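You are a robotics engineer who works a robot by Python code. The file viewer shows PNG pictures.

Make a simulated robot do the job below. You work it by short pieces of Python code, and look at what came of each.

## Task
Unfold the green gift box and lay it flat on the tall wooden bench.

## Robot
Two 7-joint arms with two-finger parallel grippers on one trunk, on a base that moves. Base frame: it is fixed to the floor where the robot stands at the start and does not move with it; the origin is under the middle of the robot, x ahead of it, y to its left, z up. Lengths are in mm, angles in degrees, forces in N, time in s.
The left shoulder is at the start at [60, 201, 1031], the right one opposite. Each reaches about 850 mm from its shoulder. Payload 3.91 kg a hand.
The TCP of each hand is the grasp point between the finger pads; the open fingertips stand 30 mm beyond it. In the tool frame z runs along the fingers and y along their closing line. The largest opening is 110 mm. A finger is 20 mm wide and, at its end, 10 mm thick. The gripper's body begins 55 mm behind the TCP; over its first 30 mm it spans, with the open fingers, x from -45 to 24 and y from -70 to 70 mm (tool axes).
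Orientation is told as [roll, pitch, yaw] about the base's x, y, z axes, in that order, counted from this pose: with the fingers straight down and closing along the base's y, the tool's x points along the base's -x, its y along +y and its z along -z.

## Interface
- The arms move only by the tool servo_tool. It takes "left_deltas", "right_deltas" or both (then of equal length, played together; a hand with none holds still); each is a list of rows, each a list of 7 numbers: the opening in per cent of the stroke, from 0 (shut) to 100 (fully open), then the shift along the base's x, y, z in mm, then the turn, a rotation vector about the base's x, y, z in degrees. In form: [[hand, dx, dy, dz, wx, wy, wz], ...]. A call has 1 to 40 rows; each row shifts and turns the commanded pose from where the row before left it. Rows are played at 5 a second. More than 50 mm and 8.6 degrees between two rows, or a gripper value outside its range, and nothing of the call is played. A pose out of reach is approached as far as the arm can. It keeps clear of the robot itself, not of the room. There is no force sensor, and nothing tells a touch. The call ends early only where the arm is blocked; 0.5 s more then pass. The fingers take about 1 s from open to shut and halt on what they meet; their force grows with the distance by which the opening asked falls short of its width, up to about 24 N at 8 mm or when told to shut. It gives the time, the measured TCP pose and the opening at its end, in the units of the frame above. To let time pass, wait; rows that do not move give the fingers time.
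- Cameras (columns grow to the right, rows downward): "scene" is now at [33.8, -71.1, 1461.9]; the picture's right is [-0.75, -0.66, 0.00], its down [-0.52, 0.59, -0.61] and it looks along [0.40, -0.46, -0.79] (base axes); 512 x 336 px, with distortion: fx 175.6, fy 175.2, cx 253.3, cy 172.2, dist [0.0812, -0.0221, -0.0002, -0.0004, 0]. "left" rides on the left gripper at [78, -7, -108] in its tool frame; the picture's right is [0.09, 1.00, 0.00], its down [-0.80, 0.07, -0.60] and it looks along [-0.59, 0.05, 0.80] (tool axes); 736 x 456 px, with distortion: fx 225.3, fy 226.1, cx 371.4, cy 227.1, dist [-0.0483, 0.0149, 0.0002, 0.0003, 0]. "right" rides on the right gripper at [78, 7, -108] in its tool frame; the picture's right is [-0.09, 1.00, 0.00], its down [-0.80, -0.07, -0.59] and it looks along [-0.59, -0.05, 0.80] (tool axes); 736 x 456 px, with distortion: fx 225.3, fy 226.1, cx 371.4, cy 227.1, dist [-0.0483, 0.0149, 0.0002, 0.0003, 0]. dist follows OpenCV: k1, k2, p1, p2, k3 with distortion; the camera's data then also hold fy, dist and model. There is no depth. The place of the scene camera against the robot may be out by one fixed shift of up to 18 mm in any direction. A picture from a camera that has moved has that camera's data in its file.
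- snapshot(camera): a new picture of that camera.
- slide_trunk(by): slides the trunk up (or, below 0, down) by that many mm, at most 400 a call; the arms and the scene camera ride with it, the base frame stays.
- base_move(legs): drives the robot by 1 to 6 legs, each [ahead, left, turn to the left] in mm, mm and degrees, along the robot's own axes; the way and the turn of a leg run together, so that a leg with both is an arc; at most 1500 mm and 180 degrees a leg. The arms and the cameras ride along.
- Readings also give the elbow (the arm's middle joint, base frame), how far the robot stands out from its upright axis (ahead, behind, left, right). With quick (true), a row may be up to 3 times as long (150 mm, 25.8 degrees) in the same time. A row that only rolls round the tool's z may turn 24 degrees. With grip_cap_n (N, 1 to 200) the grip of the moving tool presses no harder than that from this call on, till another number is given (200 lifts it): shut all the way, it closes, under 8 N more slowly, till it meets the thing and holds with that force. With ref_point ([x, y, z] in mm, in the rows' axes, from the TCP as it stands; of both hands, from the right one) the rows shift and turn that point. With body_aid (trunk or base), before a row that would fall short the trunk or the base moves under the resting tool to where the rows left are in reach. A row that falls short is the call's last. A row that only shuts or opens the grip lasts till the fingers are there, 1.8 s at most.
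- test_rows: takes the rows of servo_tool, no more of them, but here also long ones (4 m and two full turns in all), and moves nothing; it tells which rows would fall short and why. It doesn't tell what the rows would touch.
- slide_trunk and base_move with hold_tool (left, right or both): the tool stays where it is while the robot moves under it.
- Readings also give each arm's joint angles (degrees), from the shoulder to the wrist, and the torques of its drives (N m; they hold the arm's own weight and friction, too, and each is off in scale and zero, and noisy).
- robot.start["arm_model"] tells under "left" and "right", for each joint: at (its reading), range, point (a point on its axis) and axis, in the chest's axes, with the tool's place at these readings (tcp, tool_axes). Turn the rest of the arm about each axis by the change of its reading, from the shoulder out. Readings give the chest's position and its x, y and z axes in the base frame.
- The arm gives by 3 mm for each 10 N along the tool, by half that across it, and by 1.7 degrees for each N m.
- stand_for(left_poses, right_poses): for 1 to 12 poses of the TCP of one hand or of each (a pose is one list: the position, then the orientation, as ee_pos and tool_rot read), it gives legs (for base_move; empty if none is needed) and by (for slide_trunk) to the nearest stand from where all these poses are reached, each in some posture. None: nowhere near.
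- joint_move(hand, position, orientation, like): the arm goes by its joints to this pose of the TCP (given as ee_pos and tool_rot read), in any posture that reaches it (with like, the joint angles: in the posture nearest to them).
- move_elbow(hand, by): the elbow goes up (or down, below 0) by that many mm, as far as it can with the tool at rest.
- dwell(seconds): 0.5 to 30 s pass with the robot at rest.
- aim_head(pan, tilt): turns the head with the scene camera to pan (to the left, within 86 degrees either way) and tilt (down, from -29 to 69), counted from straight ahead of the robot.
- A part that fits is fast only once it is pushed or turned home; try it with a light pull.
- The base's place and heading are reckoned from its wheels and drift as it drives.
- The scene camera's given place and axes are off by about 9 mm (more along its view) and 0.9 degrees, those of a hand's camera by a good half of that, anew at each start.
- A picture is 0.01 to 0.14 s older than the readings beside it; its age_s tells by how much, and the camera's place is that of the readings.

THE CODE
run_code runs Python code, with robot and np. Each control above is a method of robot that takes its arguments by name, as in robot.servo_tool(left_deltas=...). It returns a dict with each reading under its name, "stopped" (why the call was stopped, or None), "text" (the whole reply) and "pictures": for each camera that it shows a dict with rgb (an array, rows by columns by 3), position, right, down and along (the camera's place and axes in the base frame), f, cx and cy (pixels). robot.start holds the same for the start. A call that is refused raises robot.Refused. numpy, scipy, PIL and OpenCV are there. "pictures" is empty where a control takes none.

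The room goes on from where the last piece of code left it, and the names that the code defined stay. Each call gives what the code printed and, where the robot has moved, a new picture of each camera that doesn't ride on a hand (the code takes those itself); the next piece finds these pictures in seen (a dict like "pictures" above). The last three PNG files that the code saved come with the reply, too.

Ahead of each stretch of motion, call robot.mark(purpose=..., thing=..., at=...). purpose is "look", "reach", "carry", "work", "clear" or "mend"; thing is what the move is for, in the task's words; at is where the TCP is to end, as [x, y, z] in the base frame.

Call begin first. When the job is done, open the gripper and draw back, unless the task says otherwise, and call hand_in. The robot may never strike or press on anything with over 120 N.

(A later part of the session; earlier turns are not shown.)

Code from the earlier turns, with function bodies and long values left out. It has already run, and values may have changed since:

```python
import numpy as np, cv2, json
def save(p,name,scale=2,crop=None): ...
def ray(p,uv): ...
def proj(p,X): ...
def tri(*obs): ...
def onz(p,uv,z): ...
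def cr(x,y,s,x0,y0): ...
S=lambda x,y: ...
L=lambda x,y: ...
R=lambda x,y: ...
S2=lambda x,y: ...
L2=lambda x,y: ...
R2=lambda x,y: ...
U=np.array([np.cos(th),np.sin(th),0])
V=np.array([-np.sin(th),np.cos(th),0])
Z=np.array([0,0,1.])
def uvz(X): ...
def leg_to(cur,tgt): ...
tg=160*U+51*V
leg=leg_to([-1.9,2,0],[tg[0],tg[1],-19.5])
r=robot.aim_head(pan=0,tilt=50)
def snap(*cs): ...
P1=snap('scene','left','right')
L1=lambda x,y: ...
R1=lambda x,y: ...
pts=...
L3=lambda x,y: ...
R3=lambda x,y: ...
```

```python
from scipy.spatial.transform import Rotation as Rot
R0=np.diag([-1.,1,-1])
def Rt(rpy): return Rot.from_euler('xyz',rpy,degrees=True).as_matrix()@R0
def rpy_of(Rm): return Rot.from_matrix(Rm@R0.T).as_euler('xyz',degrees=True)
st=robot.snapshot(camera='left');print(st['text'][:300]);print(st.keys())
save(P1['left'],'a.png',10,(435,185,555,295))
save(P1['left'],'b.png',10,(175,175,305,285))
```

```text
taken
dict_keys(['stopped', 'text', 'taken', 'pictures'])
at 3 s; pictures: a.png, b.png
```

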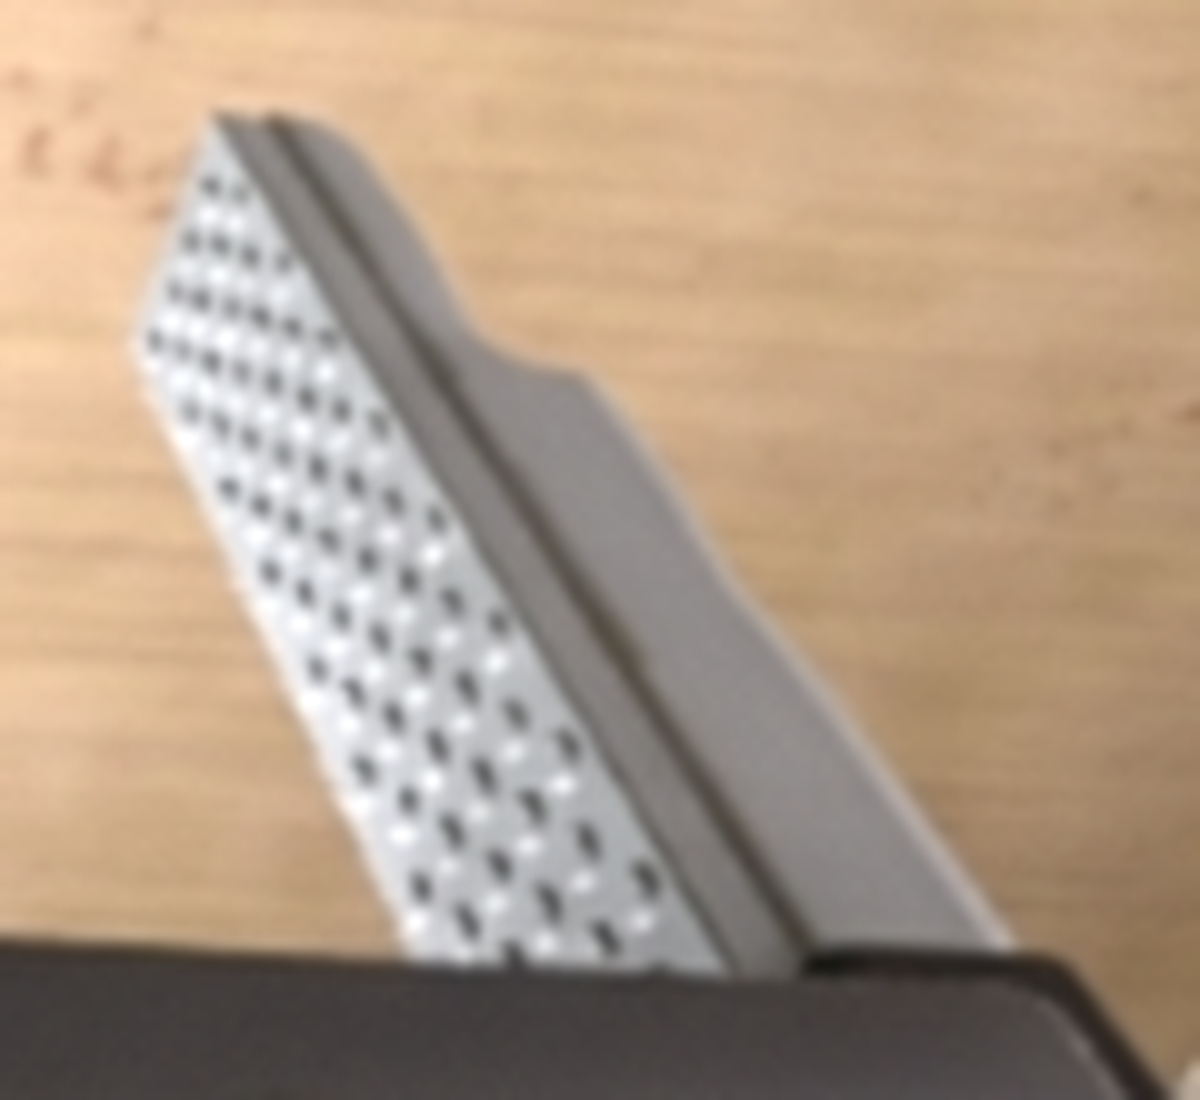

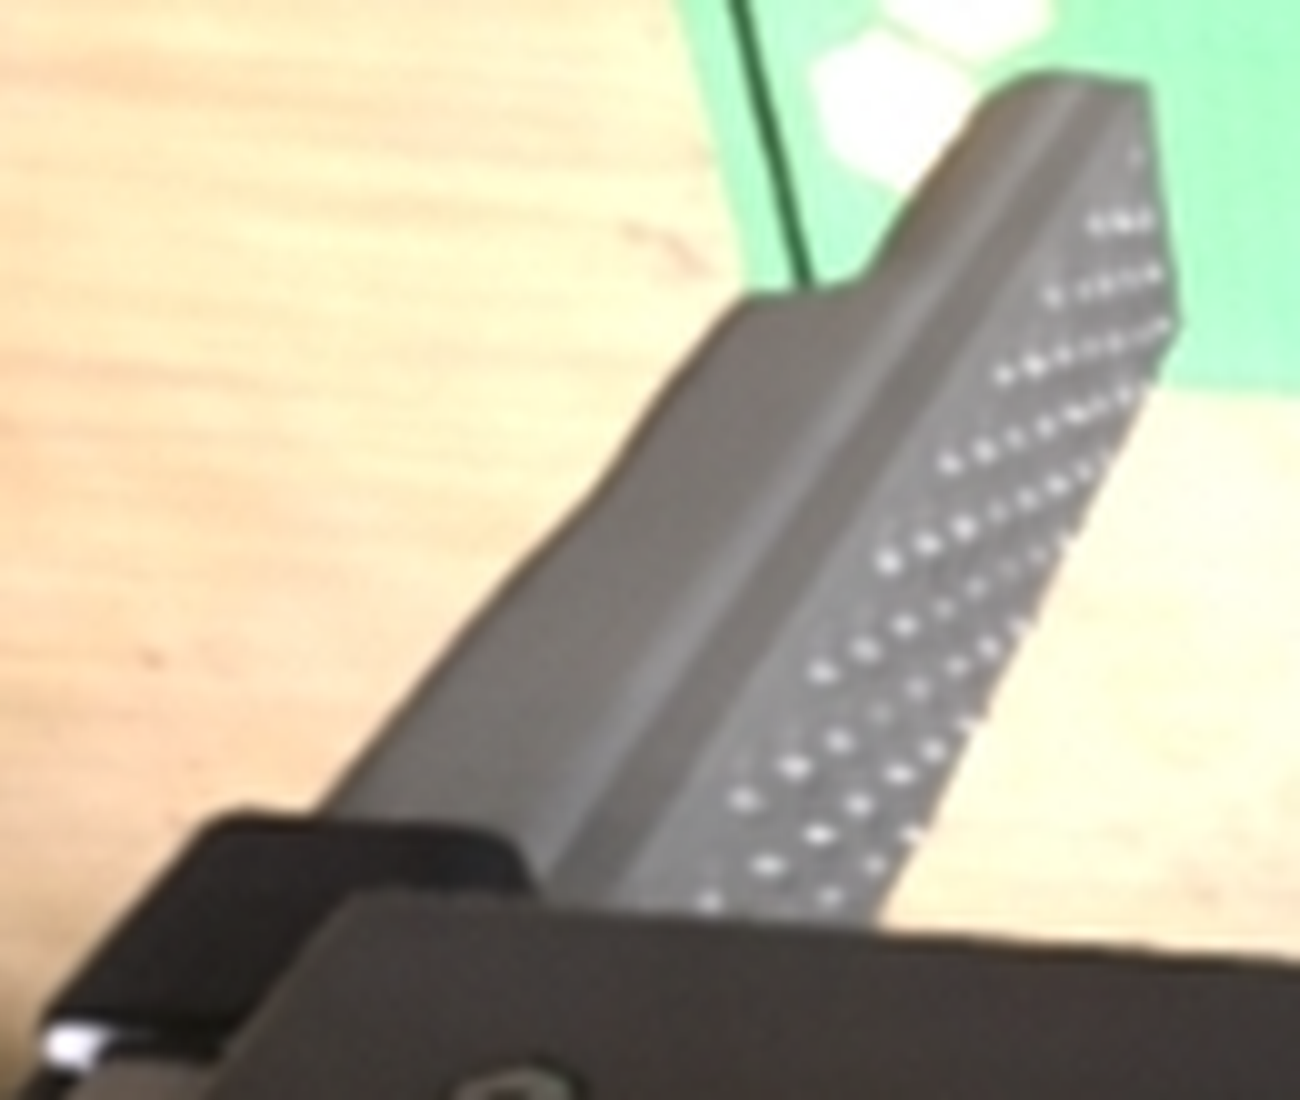

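```python
last=r
def toolcam(p,pos,rpy):
    Rm=Rt(rpy);q=dict(p);q['position']=Rm.T@(p['position']-np.array(pos))
    for k in('right','down','along'):q[k]=Rm.T@p[k]
    return q
tl=toolcam(P1['left'],r['left_ee_pos'],r['left_tool_rot']);tr=toolcam(P1['right'],r['right_ee_pos'],r['right_tool_rot'])
for t in(tl,tr):print([np.round(t[k],3) for k in('position','right','down','along')])
def onpl(p,uv,n,c):
    o,d=ray(p,uv);n=np.array(n,float);return (o+d*(c-o@n)/(d@n))
for xy in [(215,115),(268,115),(345,140),(480,345),(580,375),(720,570),(1015,945),(730,970),(805,965)]:
    print(xy,onpl(tl,cr(*xy,10,435,185),[1,0,0],10).round(1))
for xy in [(1148,85),(1095,78),(1040,70),(985,95),(860,275),(745,295),(320,810),(600,895)]:
    print(xy,onpl(tl,cr(*xy,10,175,175),[1,0,0],10).round(1))
print('pred L',proj(tl,[[10,55,30],[-10,55,30],[10,-55,30],[-10,-55,30]]))
print('obs L',cr(215,115,10,435,185),cr(130,345,10,435,185),cr(1148,85,10,175,175),cr(1182,322,10,175,175))
print('pred R',proj(tr,[[10,55,30],[-10,55,30],[10,-55,30],[-10,-55,30]]))
save(P1['right'],'a.png',10,(435,170,555,280))
save(P1['right'],'b.png',10,(185,185,305,290))
```

```text
[array([  78.395,   -6.622, -108.663]), array([ 0.087,  0.996, -0.002]), array([-0.801,  0.069, -0.595]), array([-0.593,  0.053,  0.804])]
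[array([  78.335,    6.913, -108.052]), array([-0.088,  0.996, -0.   ]), array([-0.8  , -0.071, -0.595]), array([-0.593, -0.052,  0.803])]
(215, 115) [10.  57.5 26.3]
(268, 115) [10.  61.4 27. ]
(345, 140) [10.  66.  24.2]
(480, 345) [10.  65.3 -0.3]
(580, 375) [10.  70.5 -2.7]
(720, 570) [ 10.   70.2 -20.3]
(1015, 945) [ 10.   71.2 -45.3]
(730, 970) [ 10.   56.9 -47.6]
(805, 965) [ 10.   60.5 -47.1]
(1148, 85) [ 10.  -54.4  26.3]
(1095, 78) [ 10.  -58.   26.7]
(1040, 70) [ 10.  -61.8  27.3]
(985, 95) [ 10.  -64.   23.2]
(860, 275) [ 10.  -63.1   0.5]
(745, 295) [ 10.  -68.3  -2.4]
(320, 810) [ 10.  -68.2 -43.2]
(600, 895) [ 10.  -55.  -46.7]
pred L [[450.93320341 193.1363998 ]
 [443.10345514 217.04563764]
 [290.05176732 180.48643282]
 [293.45392561 206.13624298]]
obs L (456.0, 196.0) (447.5, 219.0) (289.3, 183.0) (292.7, 206.7)
pred R [[452.2098623  180.57198911]
 [448.83896058 206.28743512]
 [290.80742845 193.52604268]
 [298.74619225 217.47103201]]
at 3 s; pictures: a.png, b.png
```

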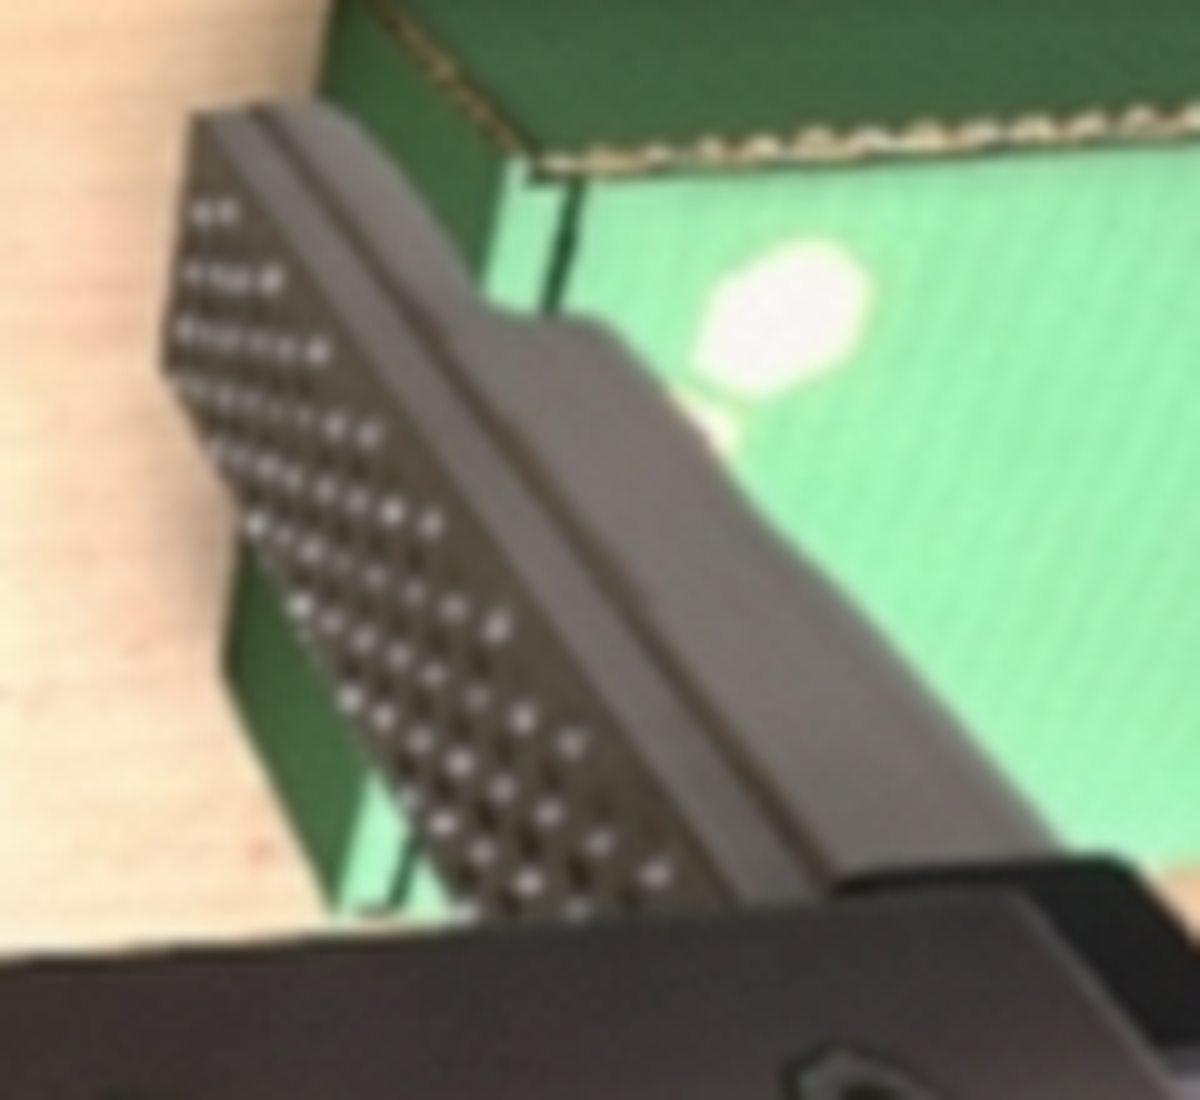

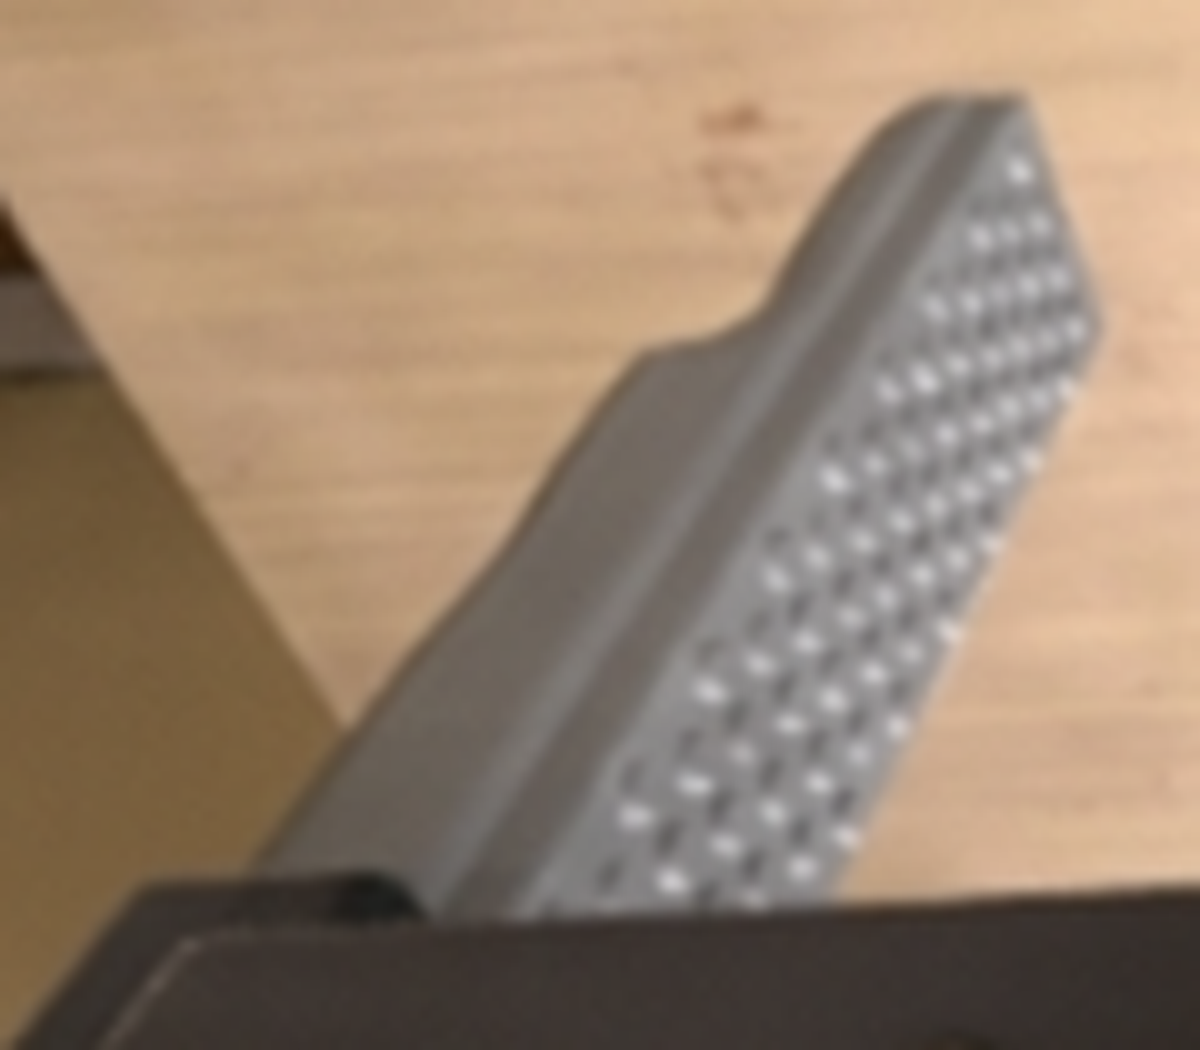

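```python
B=np.stack([U,V,Z],1)
def rot(ax,deg): return Rot.from_rotvec(np.radians(deg)*np.array({'u':[1,0,0],'v':[0,1,0],'z':[0,0,1]}.get(ax,ax) if isinstance(ax,str) else np.array(ax,float)/np.linalg.norm(ax),float)).as_matrix()
def ori(*seq):
    M=R0.copy()
    for ax,d in seq: M=rot(ax,d)@M
    return M
def meas(r,h): return B.T@np.array(r[h+'_ee_pos']),B.T@Rt(r[h+'_tool_rot'])
cmd={h:[*meas(r,h),100.] for h in('left','right')}
def at(pt,M,tp=(0,0,0)): return np.array(pt,float)-M@np.array(tp,float)
def seg(a,b,n):
    rv=Rot.from_matrix(b[1]@a[1].T).as_rotvec()
    return [[a[0]+(b[0]-a[0])*t,Rot.from_rotvec(rv*t).as_matrix()@a[1],a[2]+(b[2]-a[2])*t] for t in np.arange(1,n+1)/n]
def nsteps(a,b,step,ang):
    return max(1,int(np.ceil(max(np.linalg.norm(b[0]-a[0])/step,np.degrees(Rot.from_matrix(b[1]@a[1].T).magnitude())/ang)-1e-6)))
def path(h,wps,step=35,ang=7.5,start=None):
    a=start or cmd[h];out=[]
    for w in wps:
        b=[np.array(w[0],float),w[1],float(w[2])]
        n=w[3] if len(w)>3 else nsteps(a,b,step,ang)
        out+=seg(a,b,n);a=b
    return out
def rows(h,ps):
    a=cmd[h];o=[]
    for b in ps:
        o.append([float(np.clip(b[2],0,100))]+[float(x) for x in B@(b[0]-a[0])]+[float(x) for x in B@np.degrees(Rot.from_matrix(b[1]@a[1].T).as_rotvec())]);a=b
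    return o
def pad(d):
    n=max(len(v) for v in d.values());return {h:v+[v[-1]]*(n-len(v)) for h,v in d.items()}
def test(**d):
    d=pad(d);t=robot.test_rows(**{h+'_deltas':rows(h,v) for h,v in d.items()});print(t['text'])
def report(r):
    for h in('left','right'):
        p,M=meas(r,h);print(h,'tcp',p.round(1),'err',(p-cmd[h][0]).round(1),'rot err',np.degrees(Rot.from_matrix(M@cmd[h][1].T).as_rotvec()).round(1),'w',r[h+'_grip_width'],'q',r[h+'_joint angles'],'tau',r[h+'_joint torques'])
    print('t',r['time'],'stopped',r['stopped'],'chest z',r['chest position'][2])
def go(kw=None,**d):
    global last
    d=pad(d);rw={h+'_deltas':rows(h,v) for h,v in d.items()}
    r=robot.servo_tool(**rw,**(kw or {}));last=r
    for h,v in d.items(): cmd[h]=[v[-1][0].copy(),v[-1][1].copy(),v[-1][2]]
    report(r)
    if r['stopped']: print(r['text'])
    return r
def mark(p,t,x): robot.mark(purpose=p,thing=t,at=[float(a) for a in B@np.array(x,float)])
ML=ori(('u',-12));tpL=(0,-55,30)
MR=ori(('z',35),('v',-20),('u',-4));tpR=(-10,55,30)
pl=path('left',[(at((650,171,915),ML,tpL),ML,100,8)])
pr=path('right',[(at((572,54.5,895),MR,tpR),MR,100,8)])
print(pl[-1][0],pr[-1][0], 'other finger',pr[-1][0]+MR@[10,-55,30],pr[-1][0]+MR@[-10,-55,30],pr[-1][0]+MR@[10,55,30])
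for q in pr: print((q[0]+q[1]@[-10,55,30]).round(0),(q[0]+q[1]@[-10,-55,30]).round(0))
test(left=pl,right=pr)
```

```text
[650.         231.03546876 932.90928503] [583.68608935   6.35829302 934.63346269] other finger [615.89338729 -45.71639257 918.02271078] [631.28840992 -33.88193937 922.81217795] [556.60497737  42.6655468  890.21053283]
[ 532. -136. 1029.] [ 542. -246. 1031.]
[ 538. -108. 1010.] [ 555. -217. 1015.]
[543. -81. 991.] [ 568. -187.  999.]
[549. -53. 972.] [ 582. -157.  984.]
[554. -26. 953.] [ 594. -127.  968.]
[560.   1. 934.] [607. -96. 953.]
[566.  28. 914.] [619. -65. 938.]
[572.  55. 895.] [631. -34. 923.]
every row is in reach
at 3 s; pictures: scene
```

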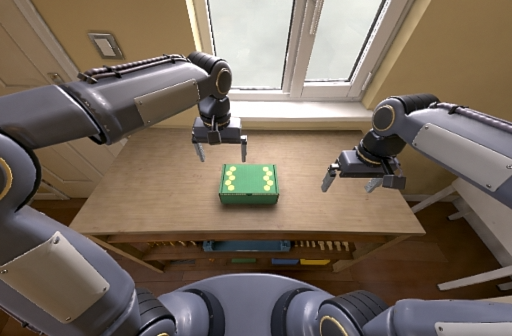

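```python
mark('reach','green gift box lid',pr[-1][0])
r=go(left=pl,right=pr)
P2=snap('left','right')
save(P2['left'],'a.png',2);save(P2['right'],'b.png',2)
```

```text
left tcp [647.7 234.1 934.4] err [-2.3  3.1  1.5] rot err [ 0. -0.  0.] w 110.1 q [-3.9, 31.1, -2.4, 95.1, -8.4, 54.4, 6.2] tau [-5.01, -12.75, 1.59, -5.47, -0.04, -0.03, -0.04]
right tcp [585.    6.1 934.7] err [ 1.3 -0.2  0.1] rot err [-0.1  0.3  0.1] w 109.8 q [-33.1, 30.7, 0.4, 115.0, -50.4, 41.7, 35.2] tau [-3.06, -10.38, 2.11, -3.52, -0.29, 0.04, 0.02]
t 6.2 stopped None chest z 1030.8
at 6 s; pictures: scene, a.png, b.png
```

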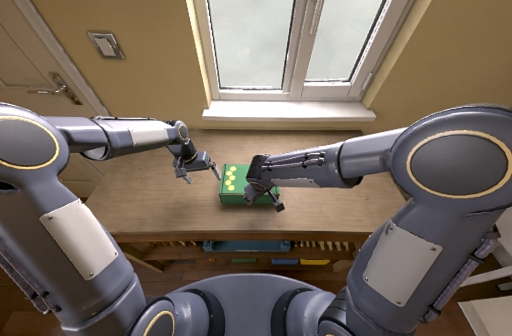

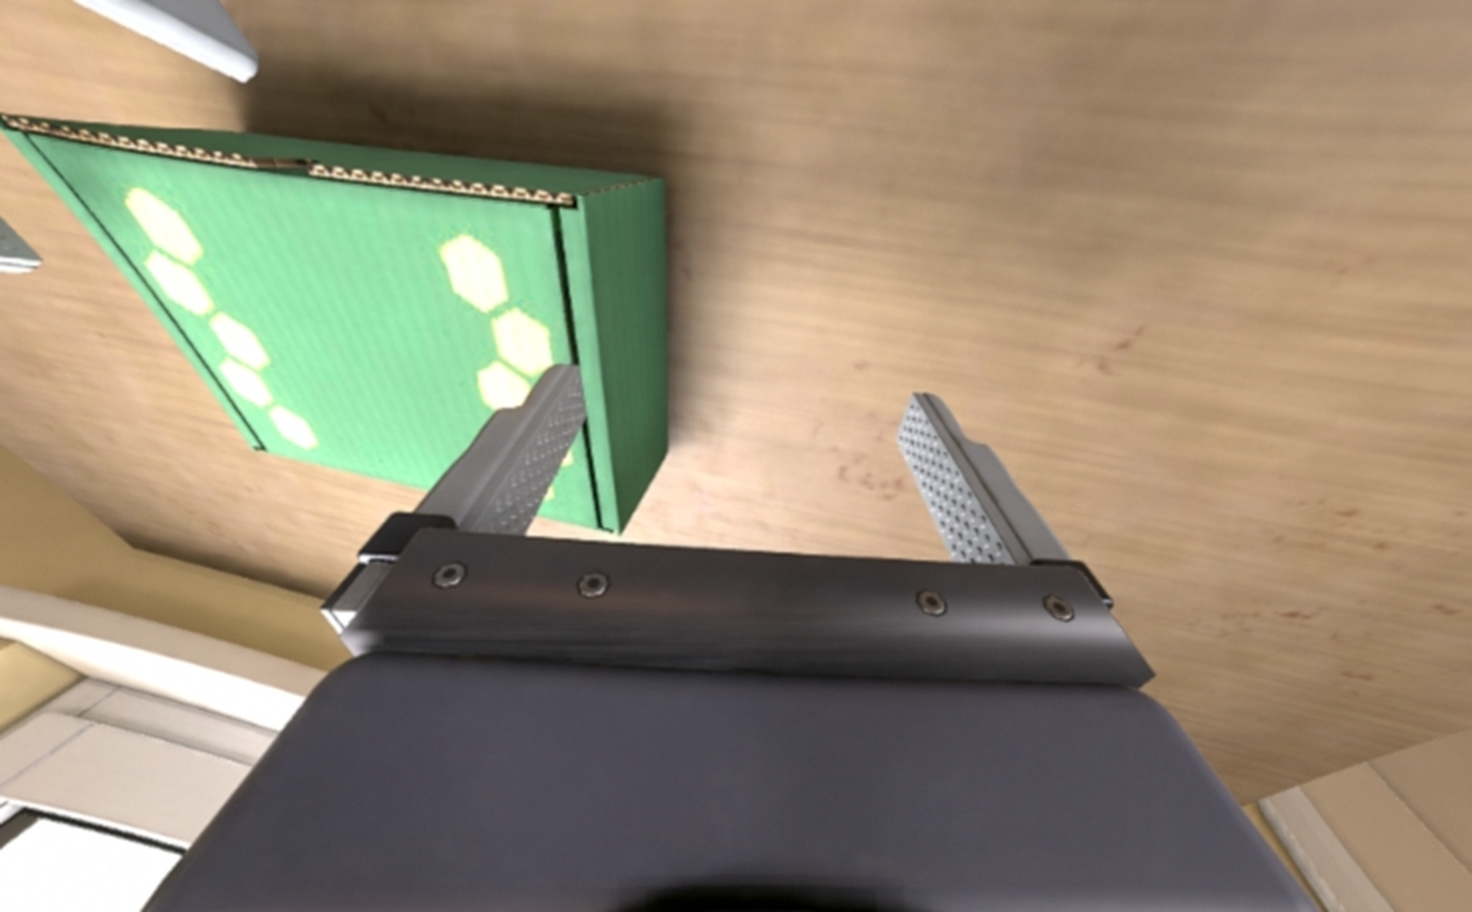

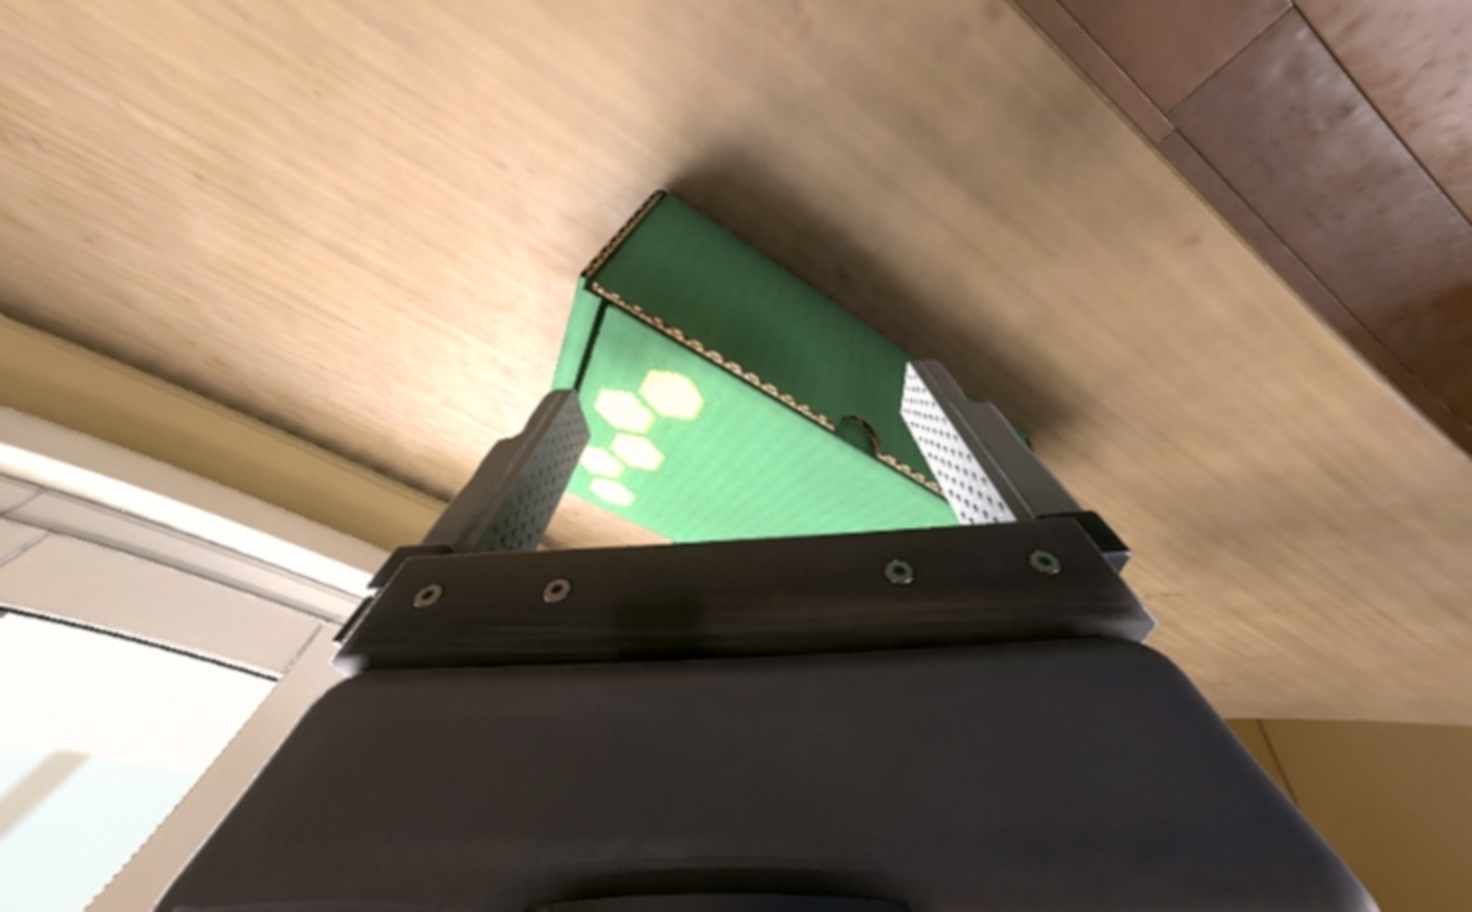

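```python
r2=r
save(P2['left'],'a.png',7,(0,10,200,150))
save(P2['left'],'b.png',6,(200,70,350,280))
save(P2['right'],'c.png',6,(270,85,530,275))
```

```text
at 6 s; pictures: a.png, b.png, c.png
```

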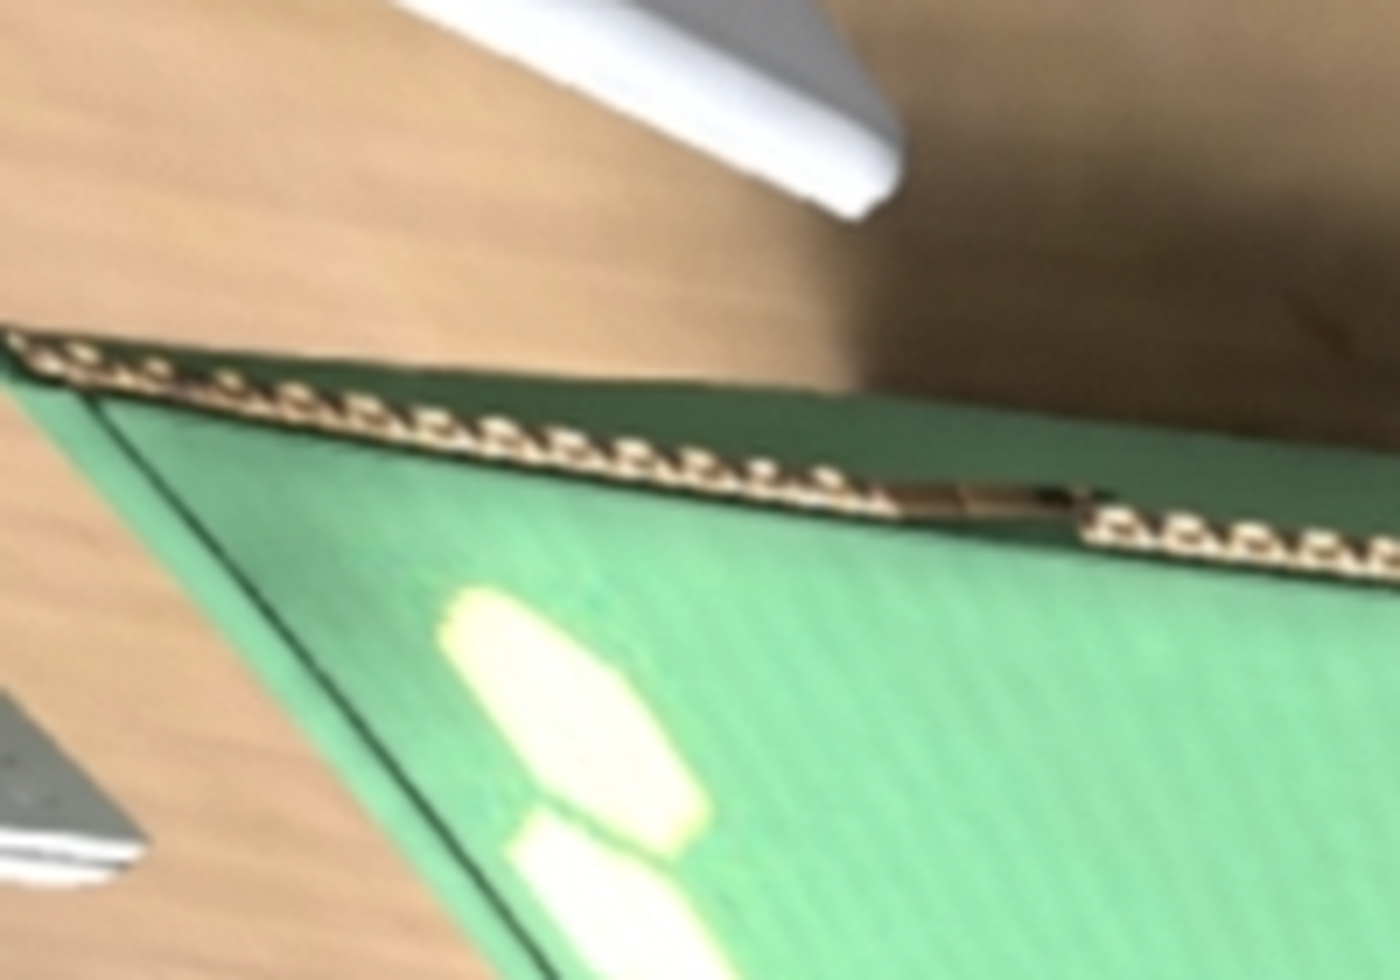

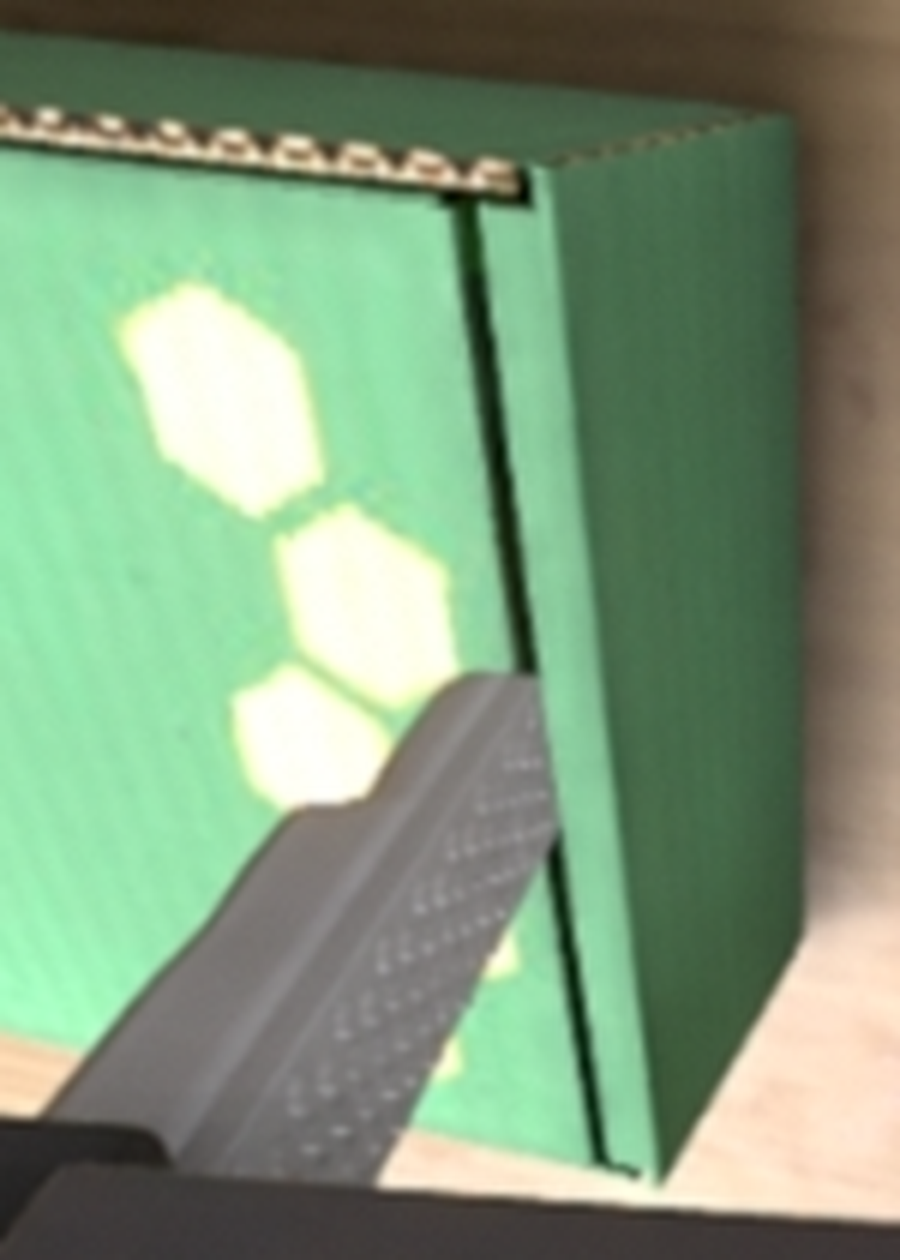

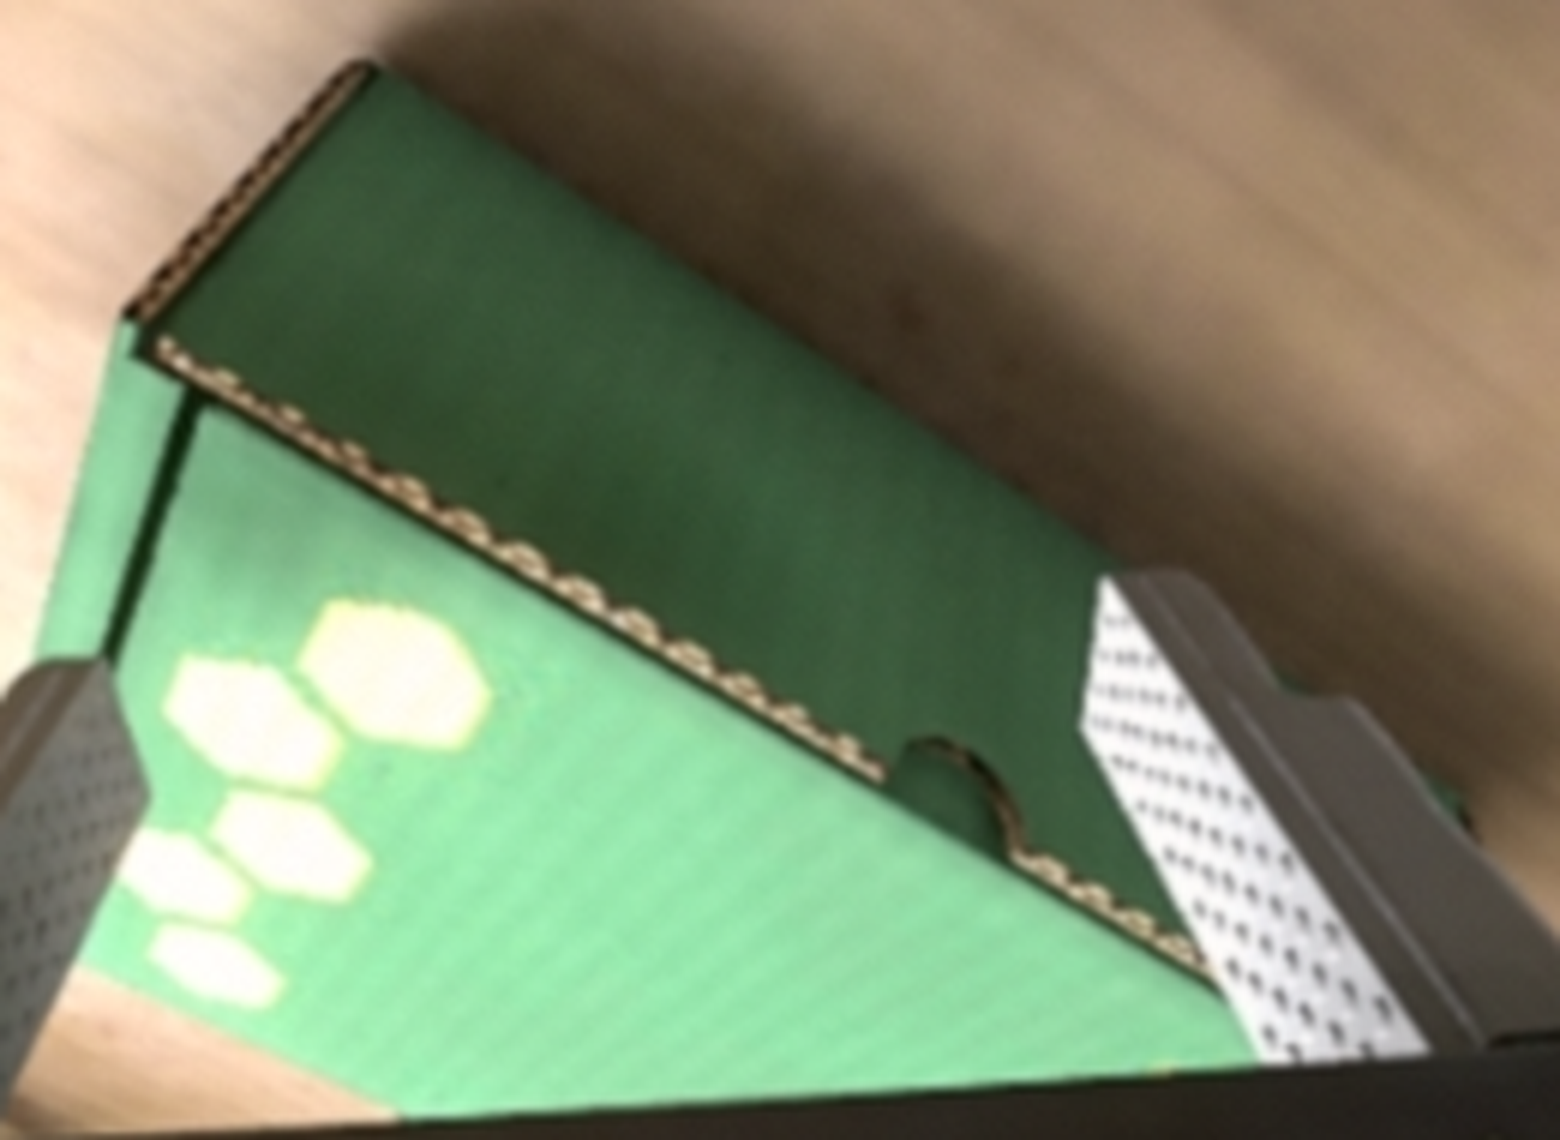

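```python
from scipy.optimize import least_squares
def tob(p):
    q=dict(p)
    for k in('position','right','down','along'):q[k]=B.T@np.array(p[k],float)
    return q
def corr(p,e):
    A=np.stack([p['right'],p['down'],p['along']],1);q=dict(p)
    q['position']=p['position']+A@e[:3];A2=A@Rot.from_rotvec(np.radians(e[3:])).as_matrix()
    q['right'],q['down'],q['along']=A2.T;return q
views={'L1':tob(P1['left']),'R1':tob(P1['right']),'L2':tob(P2['left']),'R2':tob(P2['right'])}
obs=[]
for k,o in pts.items():
    if k=='notchB':continue
    obs+=[(k,'L1',o[0][1]),(k,'R1',o[1][1])]
a=lambda x,y:cr(x,y,7,0,10);b=lambda x,y:cr(x,y,6,200,70);c=lambda x,y:cr(x,y,6,270,85);f=lambda x,y:cr(x,y,2,0,0)
obs+=[('FLt','L2',b(553,168)),('BLt','L2',b(660,1188)),('FLb','L2',b(797,115)),('lidFL','L2',b(450,203)),('lidBL','L2',b(592,1162)),('hexL1','L2',b(222,400)),('hexR1','L2',a(575,722)),('notchR','L2',a(893,503)),('notchL','L2',a(1082,525)),('lidFR','L2',a(100,398)),
('FRt','R2',c(120,318)),('FRb','R2',c(350,60)),('lidFR','R2',c(203,402)),('hexR1','R2',c(395,673)),('notchR','R2',c(887,772)),('notchL','R2',c(1015,852)),
('stain','L1',f(478,53)),('stain','R1',f(958,208)),('stain2','L1',f(890,402)),('stain2','R1',f(1262,441)),('stain2','L2',f(882,486)),
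('spot','L1',cr(607,35,7,220,95)),('spot','R1',cr(500,68,7,450,145)),('spot','L2',a(1335,338)),('spot','R2',c(908,315)),
('tipR','L2',a(856,222)),('tipR','R2',c(1080,725)),('tipR2','L2',a(148,850)),('tipR2','R2',c(152,795))]
names=sorted({o[0] for o in obs})
X0={n:tri(*[(views[v],uv) for k,v,uv in obs if k==n])[0] for n in names}
fo={'L':[cr(215,115,10,435,185),cr(130,345,10,435,185),cr(1148,85,10,175,175),cr(1182,322,10,175,175)],'R':[cr(195,110,10,435,170),cr(160,365,10,435,170),cr(1025,92,10,185,185),cr(1105,330,10,185,185)]}
pR,MRm=meas(r2,'right');pL,MLm=meas(r2,'left')
def unpack(x):
    E={'L':x[:6],'R':x[6:12]};W={v:x[12+6*i:18+6*i] for i,v in enumerate(views)};g=x[36:39];return E,W,g,dict(zip(names,x[39:].reshape(-1,3)))
def res(x):
    E,W,g,X=unpack(x);o=[]
    for k,v,uv in obs:o+=list((proj(corr(views[v],E[v[0]]+W[v]),X[k])[0]-uv)/0.7)
    F=[[g[0],g[1],g[2]],[-g[0],g[1],g[2]],[g[0],-g[1],g[2]],[-g[0],-g[1],g[2]]]
    for h,t in(('L',tl),('R',tr)):o+=list(((proj(corr(t,E[h]),F)-fo[h])/0.7).ravel())
    for h in E:o+=list(E[h]/[2.5,2.5,4,.4,.4,.4])
    for v in W:o+=list(W[v]/[1,1,1,.2,.2,.2])
    o+=list((g-[10,55,30])/[.5,.5,.7])
    o+=list((X['tipR']-pR-MRm@F[1])/1.)+list((X['tipR2']-pR-MRm@F[3])/1.)
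    o+=[(X[k][2]-X['spot'][2])/.5 for k in('stain','stain2','FRb','FLb')]
    o+=[(X['FRt'][2]-X['FLt'][2])/.3,(X['BLt'][2]-X['FLt'][2])/.3]
    return np.array(o)
s=least_squares(res,np.r_[np.zeros(36),10,55,30,np.concatenate([X0[n] for n in names])],loss='soft_l1')
E,W,g,X=unpack(s.x);np.set_printoptions(suppress=True,precision=2,linewidth=160)
print(E,W,g,np.sqrt(np.mean(s.fun**2)))
for n in names:print(n,X[n].round(1),X0[n])
vR=corr(views['R2'],E['R']+W['R2']);vL=corr(views['L2'],E['L']+W['L2'])
for xy in [(890,768),(900,748),(915,738),(940,735),(968,745),(995,772),(1015,810),(1025,848)]:print(onpl(vR,c(*xy),[1,0,0],X['notchR'][0]-1.5).round(1))
print('left pad edge',pL+MLm@[0,-g[1],g[2]], 'right tip',pR+MRm@[-g[0],g[1],g[2]])
for xy in [(478,205),(530,205),(556,205)]:print(onpl(vL,b(*xy),[0,0,1],X['FLt'][2]).round(1))
```

```text
{'L': array([-1.75, -2.14,  2.62, -0.2 ,  0.11, -0.12]), 'R': array([0.78, 0.26, 2.73, 0.16, 0.  , 0.03])} {'L1': array([-0.1 ,  0.23, -0.73, -0.11,  0.09,  0.04]), 'R1': array([ 0.57,  0.2 ,  0.17, -0.02,  0.06,  0.02]), 'L2': array([ 0.14, -0.44,  0.63,  0.06, -0.02, -0.05]), 'R2': array([-0.01,  0.05, -0.31,  0.03, -0.02,  0.05])} [ 9.62 55.92 29.81] 0.6424037388884827
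BLt [741.2 168.9 895.3] [741.4 169.6 896.7]
FLb [592.2 167.5 820.8] [591.5 168.2 821.8]
FLt [591.8 168.6 895.3] [591.1 169.5 895.3]
FRb [594.9 -61.6 820.9] [591.8 -62.3 827.1]
FRt [593.3 -61.1 895.2] [592.5 -62.1 895.2]
hexL1 [620.4 123.7 897.4] [620.1 124.1 898. ]
hexL3 [668.6 123.9 897.6] [668.3 124.5 897.7]
hexL5 [717.1 123.9 896.7] [716.9 124.3 897. ]
hexR1 [621.2 -15.8 896.7] [620.5 -16.5 898.1]
lidBL [738.  157.7 896.6] [738.6 158.3 897.7]
lidFL [596.2 157.1 896.7] [595.7 157.7 897. ]
lidFR [597.3 -50.  895.5] [596.3 -51.1 896.6]
notchL [594.2  64.9 894.8] [593.4  64.8 895.7]
notchR [594.3  43.  894.8] [593.5  42.7 895.7]
spot [579.7  26.2 820.7] [578.6  25.5 820.6]
stain [499.1 -59.3 820.5] [497.3 -60.2 819.3]
stain2 [734.4 298.  820.5] [735.4 297.9 818.6]
tipR [572.2  54.7 894.8] [571.2  53.8 896. ]
tipR2 [632.8 -35.3 923. ] [632.3 -36.5 924.7]
[592.8  42.7 895.2]
[592.8  43.8 890.9]
[592.8  45.9 887.7]
[592.8  49.7 884.6]
[592.8  54.3 883.3]
[592.8  59.1 885.1]
[592.8  62.9 889.6]
[592.8  65.  895. ]
left pad edge [647.7  173.24 916.87] right tip [572.23  54.73 894.91]
[596.3 159.4 895.3]
[595.7 165.4 895.3]
[595.3 168.4 895.3]
at 6 s; pictures: none, as the robot has not moved
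```

```python
def snapb(*cs):
    o={}
    for c_ in cs:
        p=tob(robot.snapshot(camera=c_)['pictures'][c_])
        o[c_]=corr(p,E[c_[0].upper()]) if c_[0].upper() in E else p
    return o
def rel(h,d,M=None,g=None,n=None):
    w=(cmd[h][0]+np.array(d,float),cmd[h][1] if M is None else M,cmd[h][2] if g is None else g)
    return w+((n,) if n else ())
pl=path('left',[rel('left',(0,-5,-16),n=1),rel('left',(0,-5,-26.5),n=2)])
pr=path('right',[rel('right',(14,-0.5,-6.2),n=3),rel('right',(27.5,-0.5,-6.2),n=3)])
mark('reach','green gift box lid',pr[-1][0])
r=go(left=pl,right=pr)
P3=snapb('left','right')
save(P3['left'],'a.png',4,(0,10,350,280));save(P3['right'],'b.png',6,(270,65,530,275))
```

```text
left tcp [648.8 226.3 912.1] err [-1.2  0.3  5.7] rot err [-1.2 -0.2 -0.1] w 110.1 q [-2.9, 33.6, -1.9, 96.1, -7.6, 50.5, 5.5] tau [-3.99, -9.32, 0.18, -3.12, -0.66, -0.06, 0.02]
right tcp [609.1   5.8 928.8] err [-2.1 -0.1  0.4] rot err [-0.3  0.5  0.2] w 109.8 q [-30.6, 33.8, 0.2, 110.6, -49.9, 41.4, 31.8] tau [-3.93, -11.71, 2.25, -4.86, -0.63, -0.25, 0.14]
t 7.9 stopped None chest z 1031.8
at 8 s; pictures: scene, a.png, b.png
```

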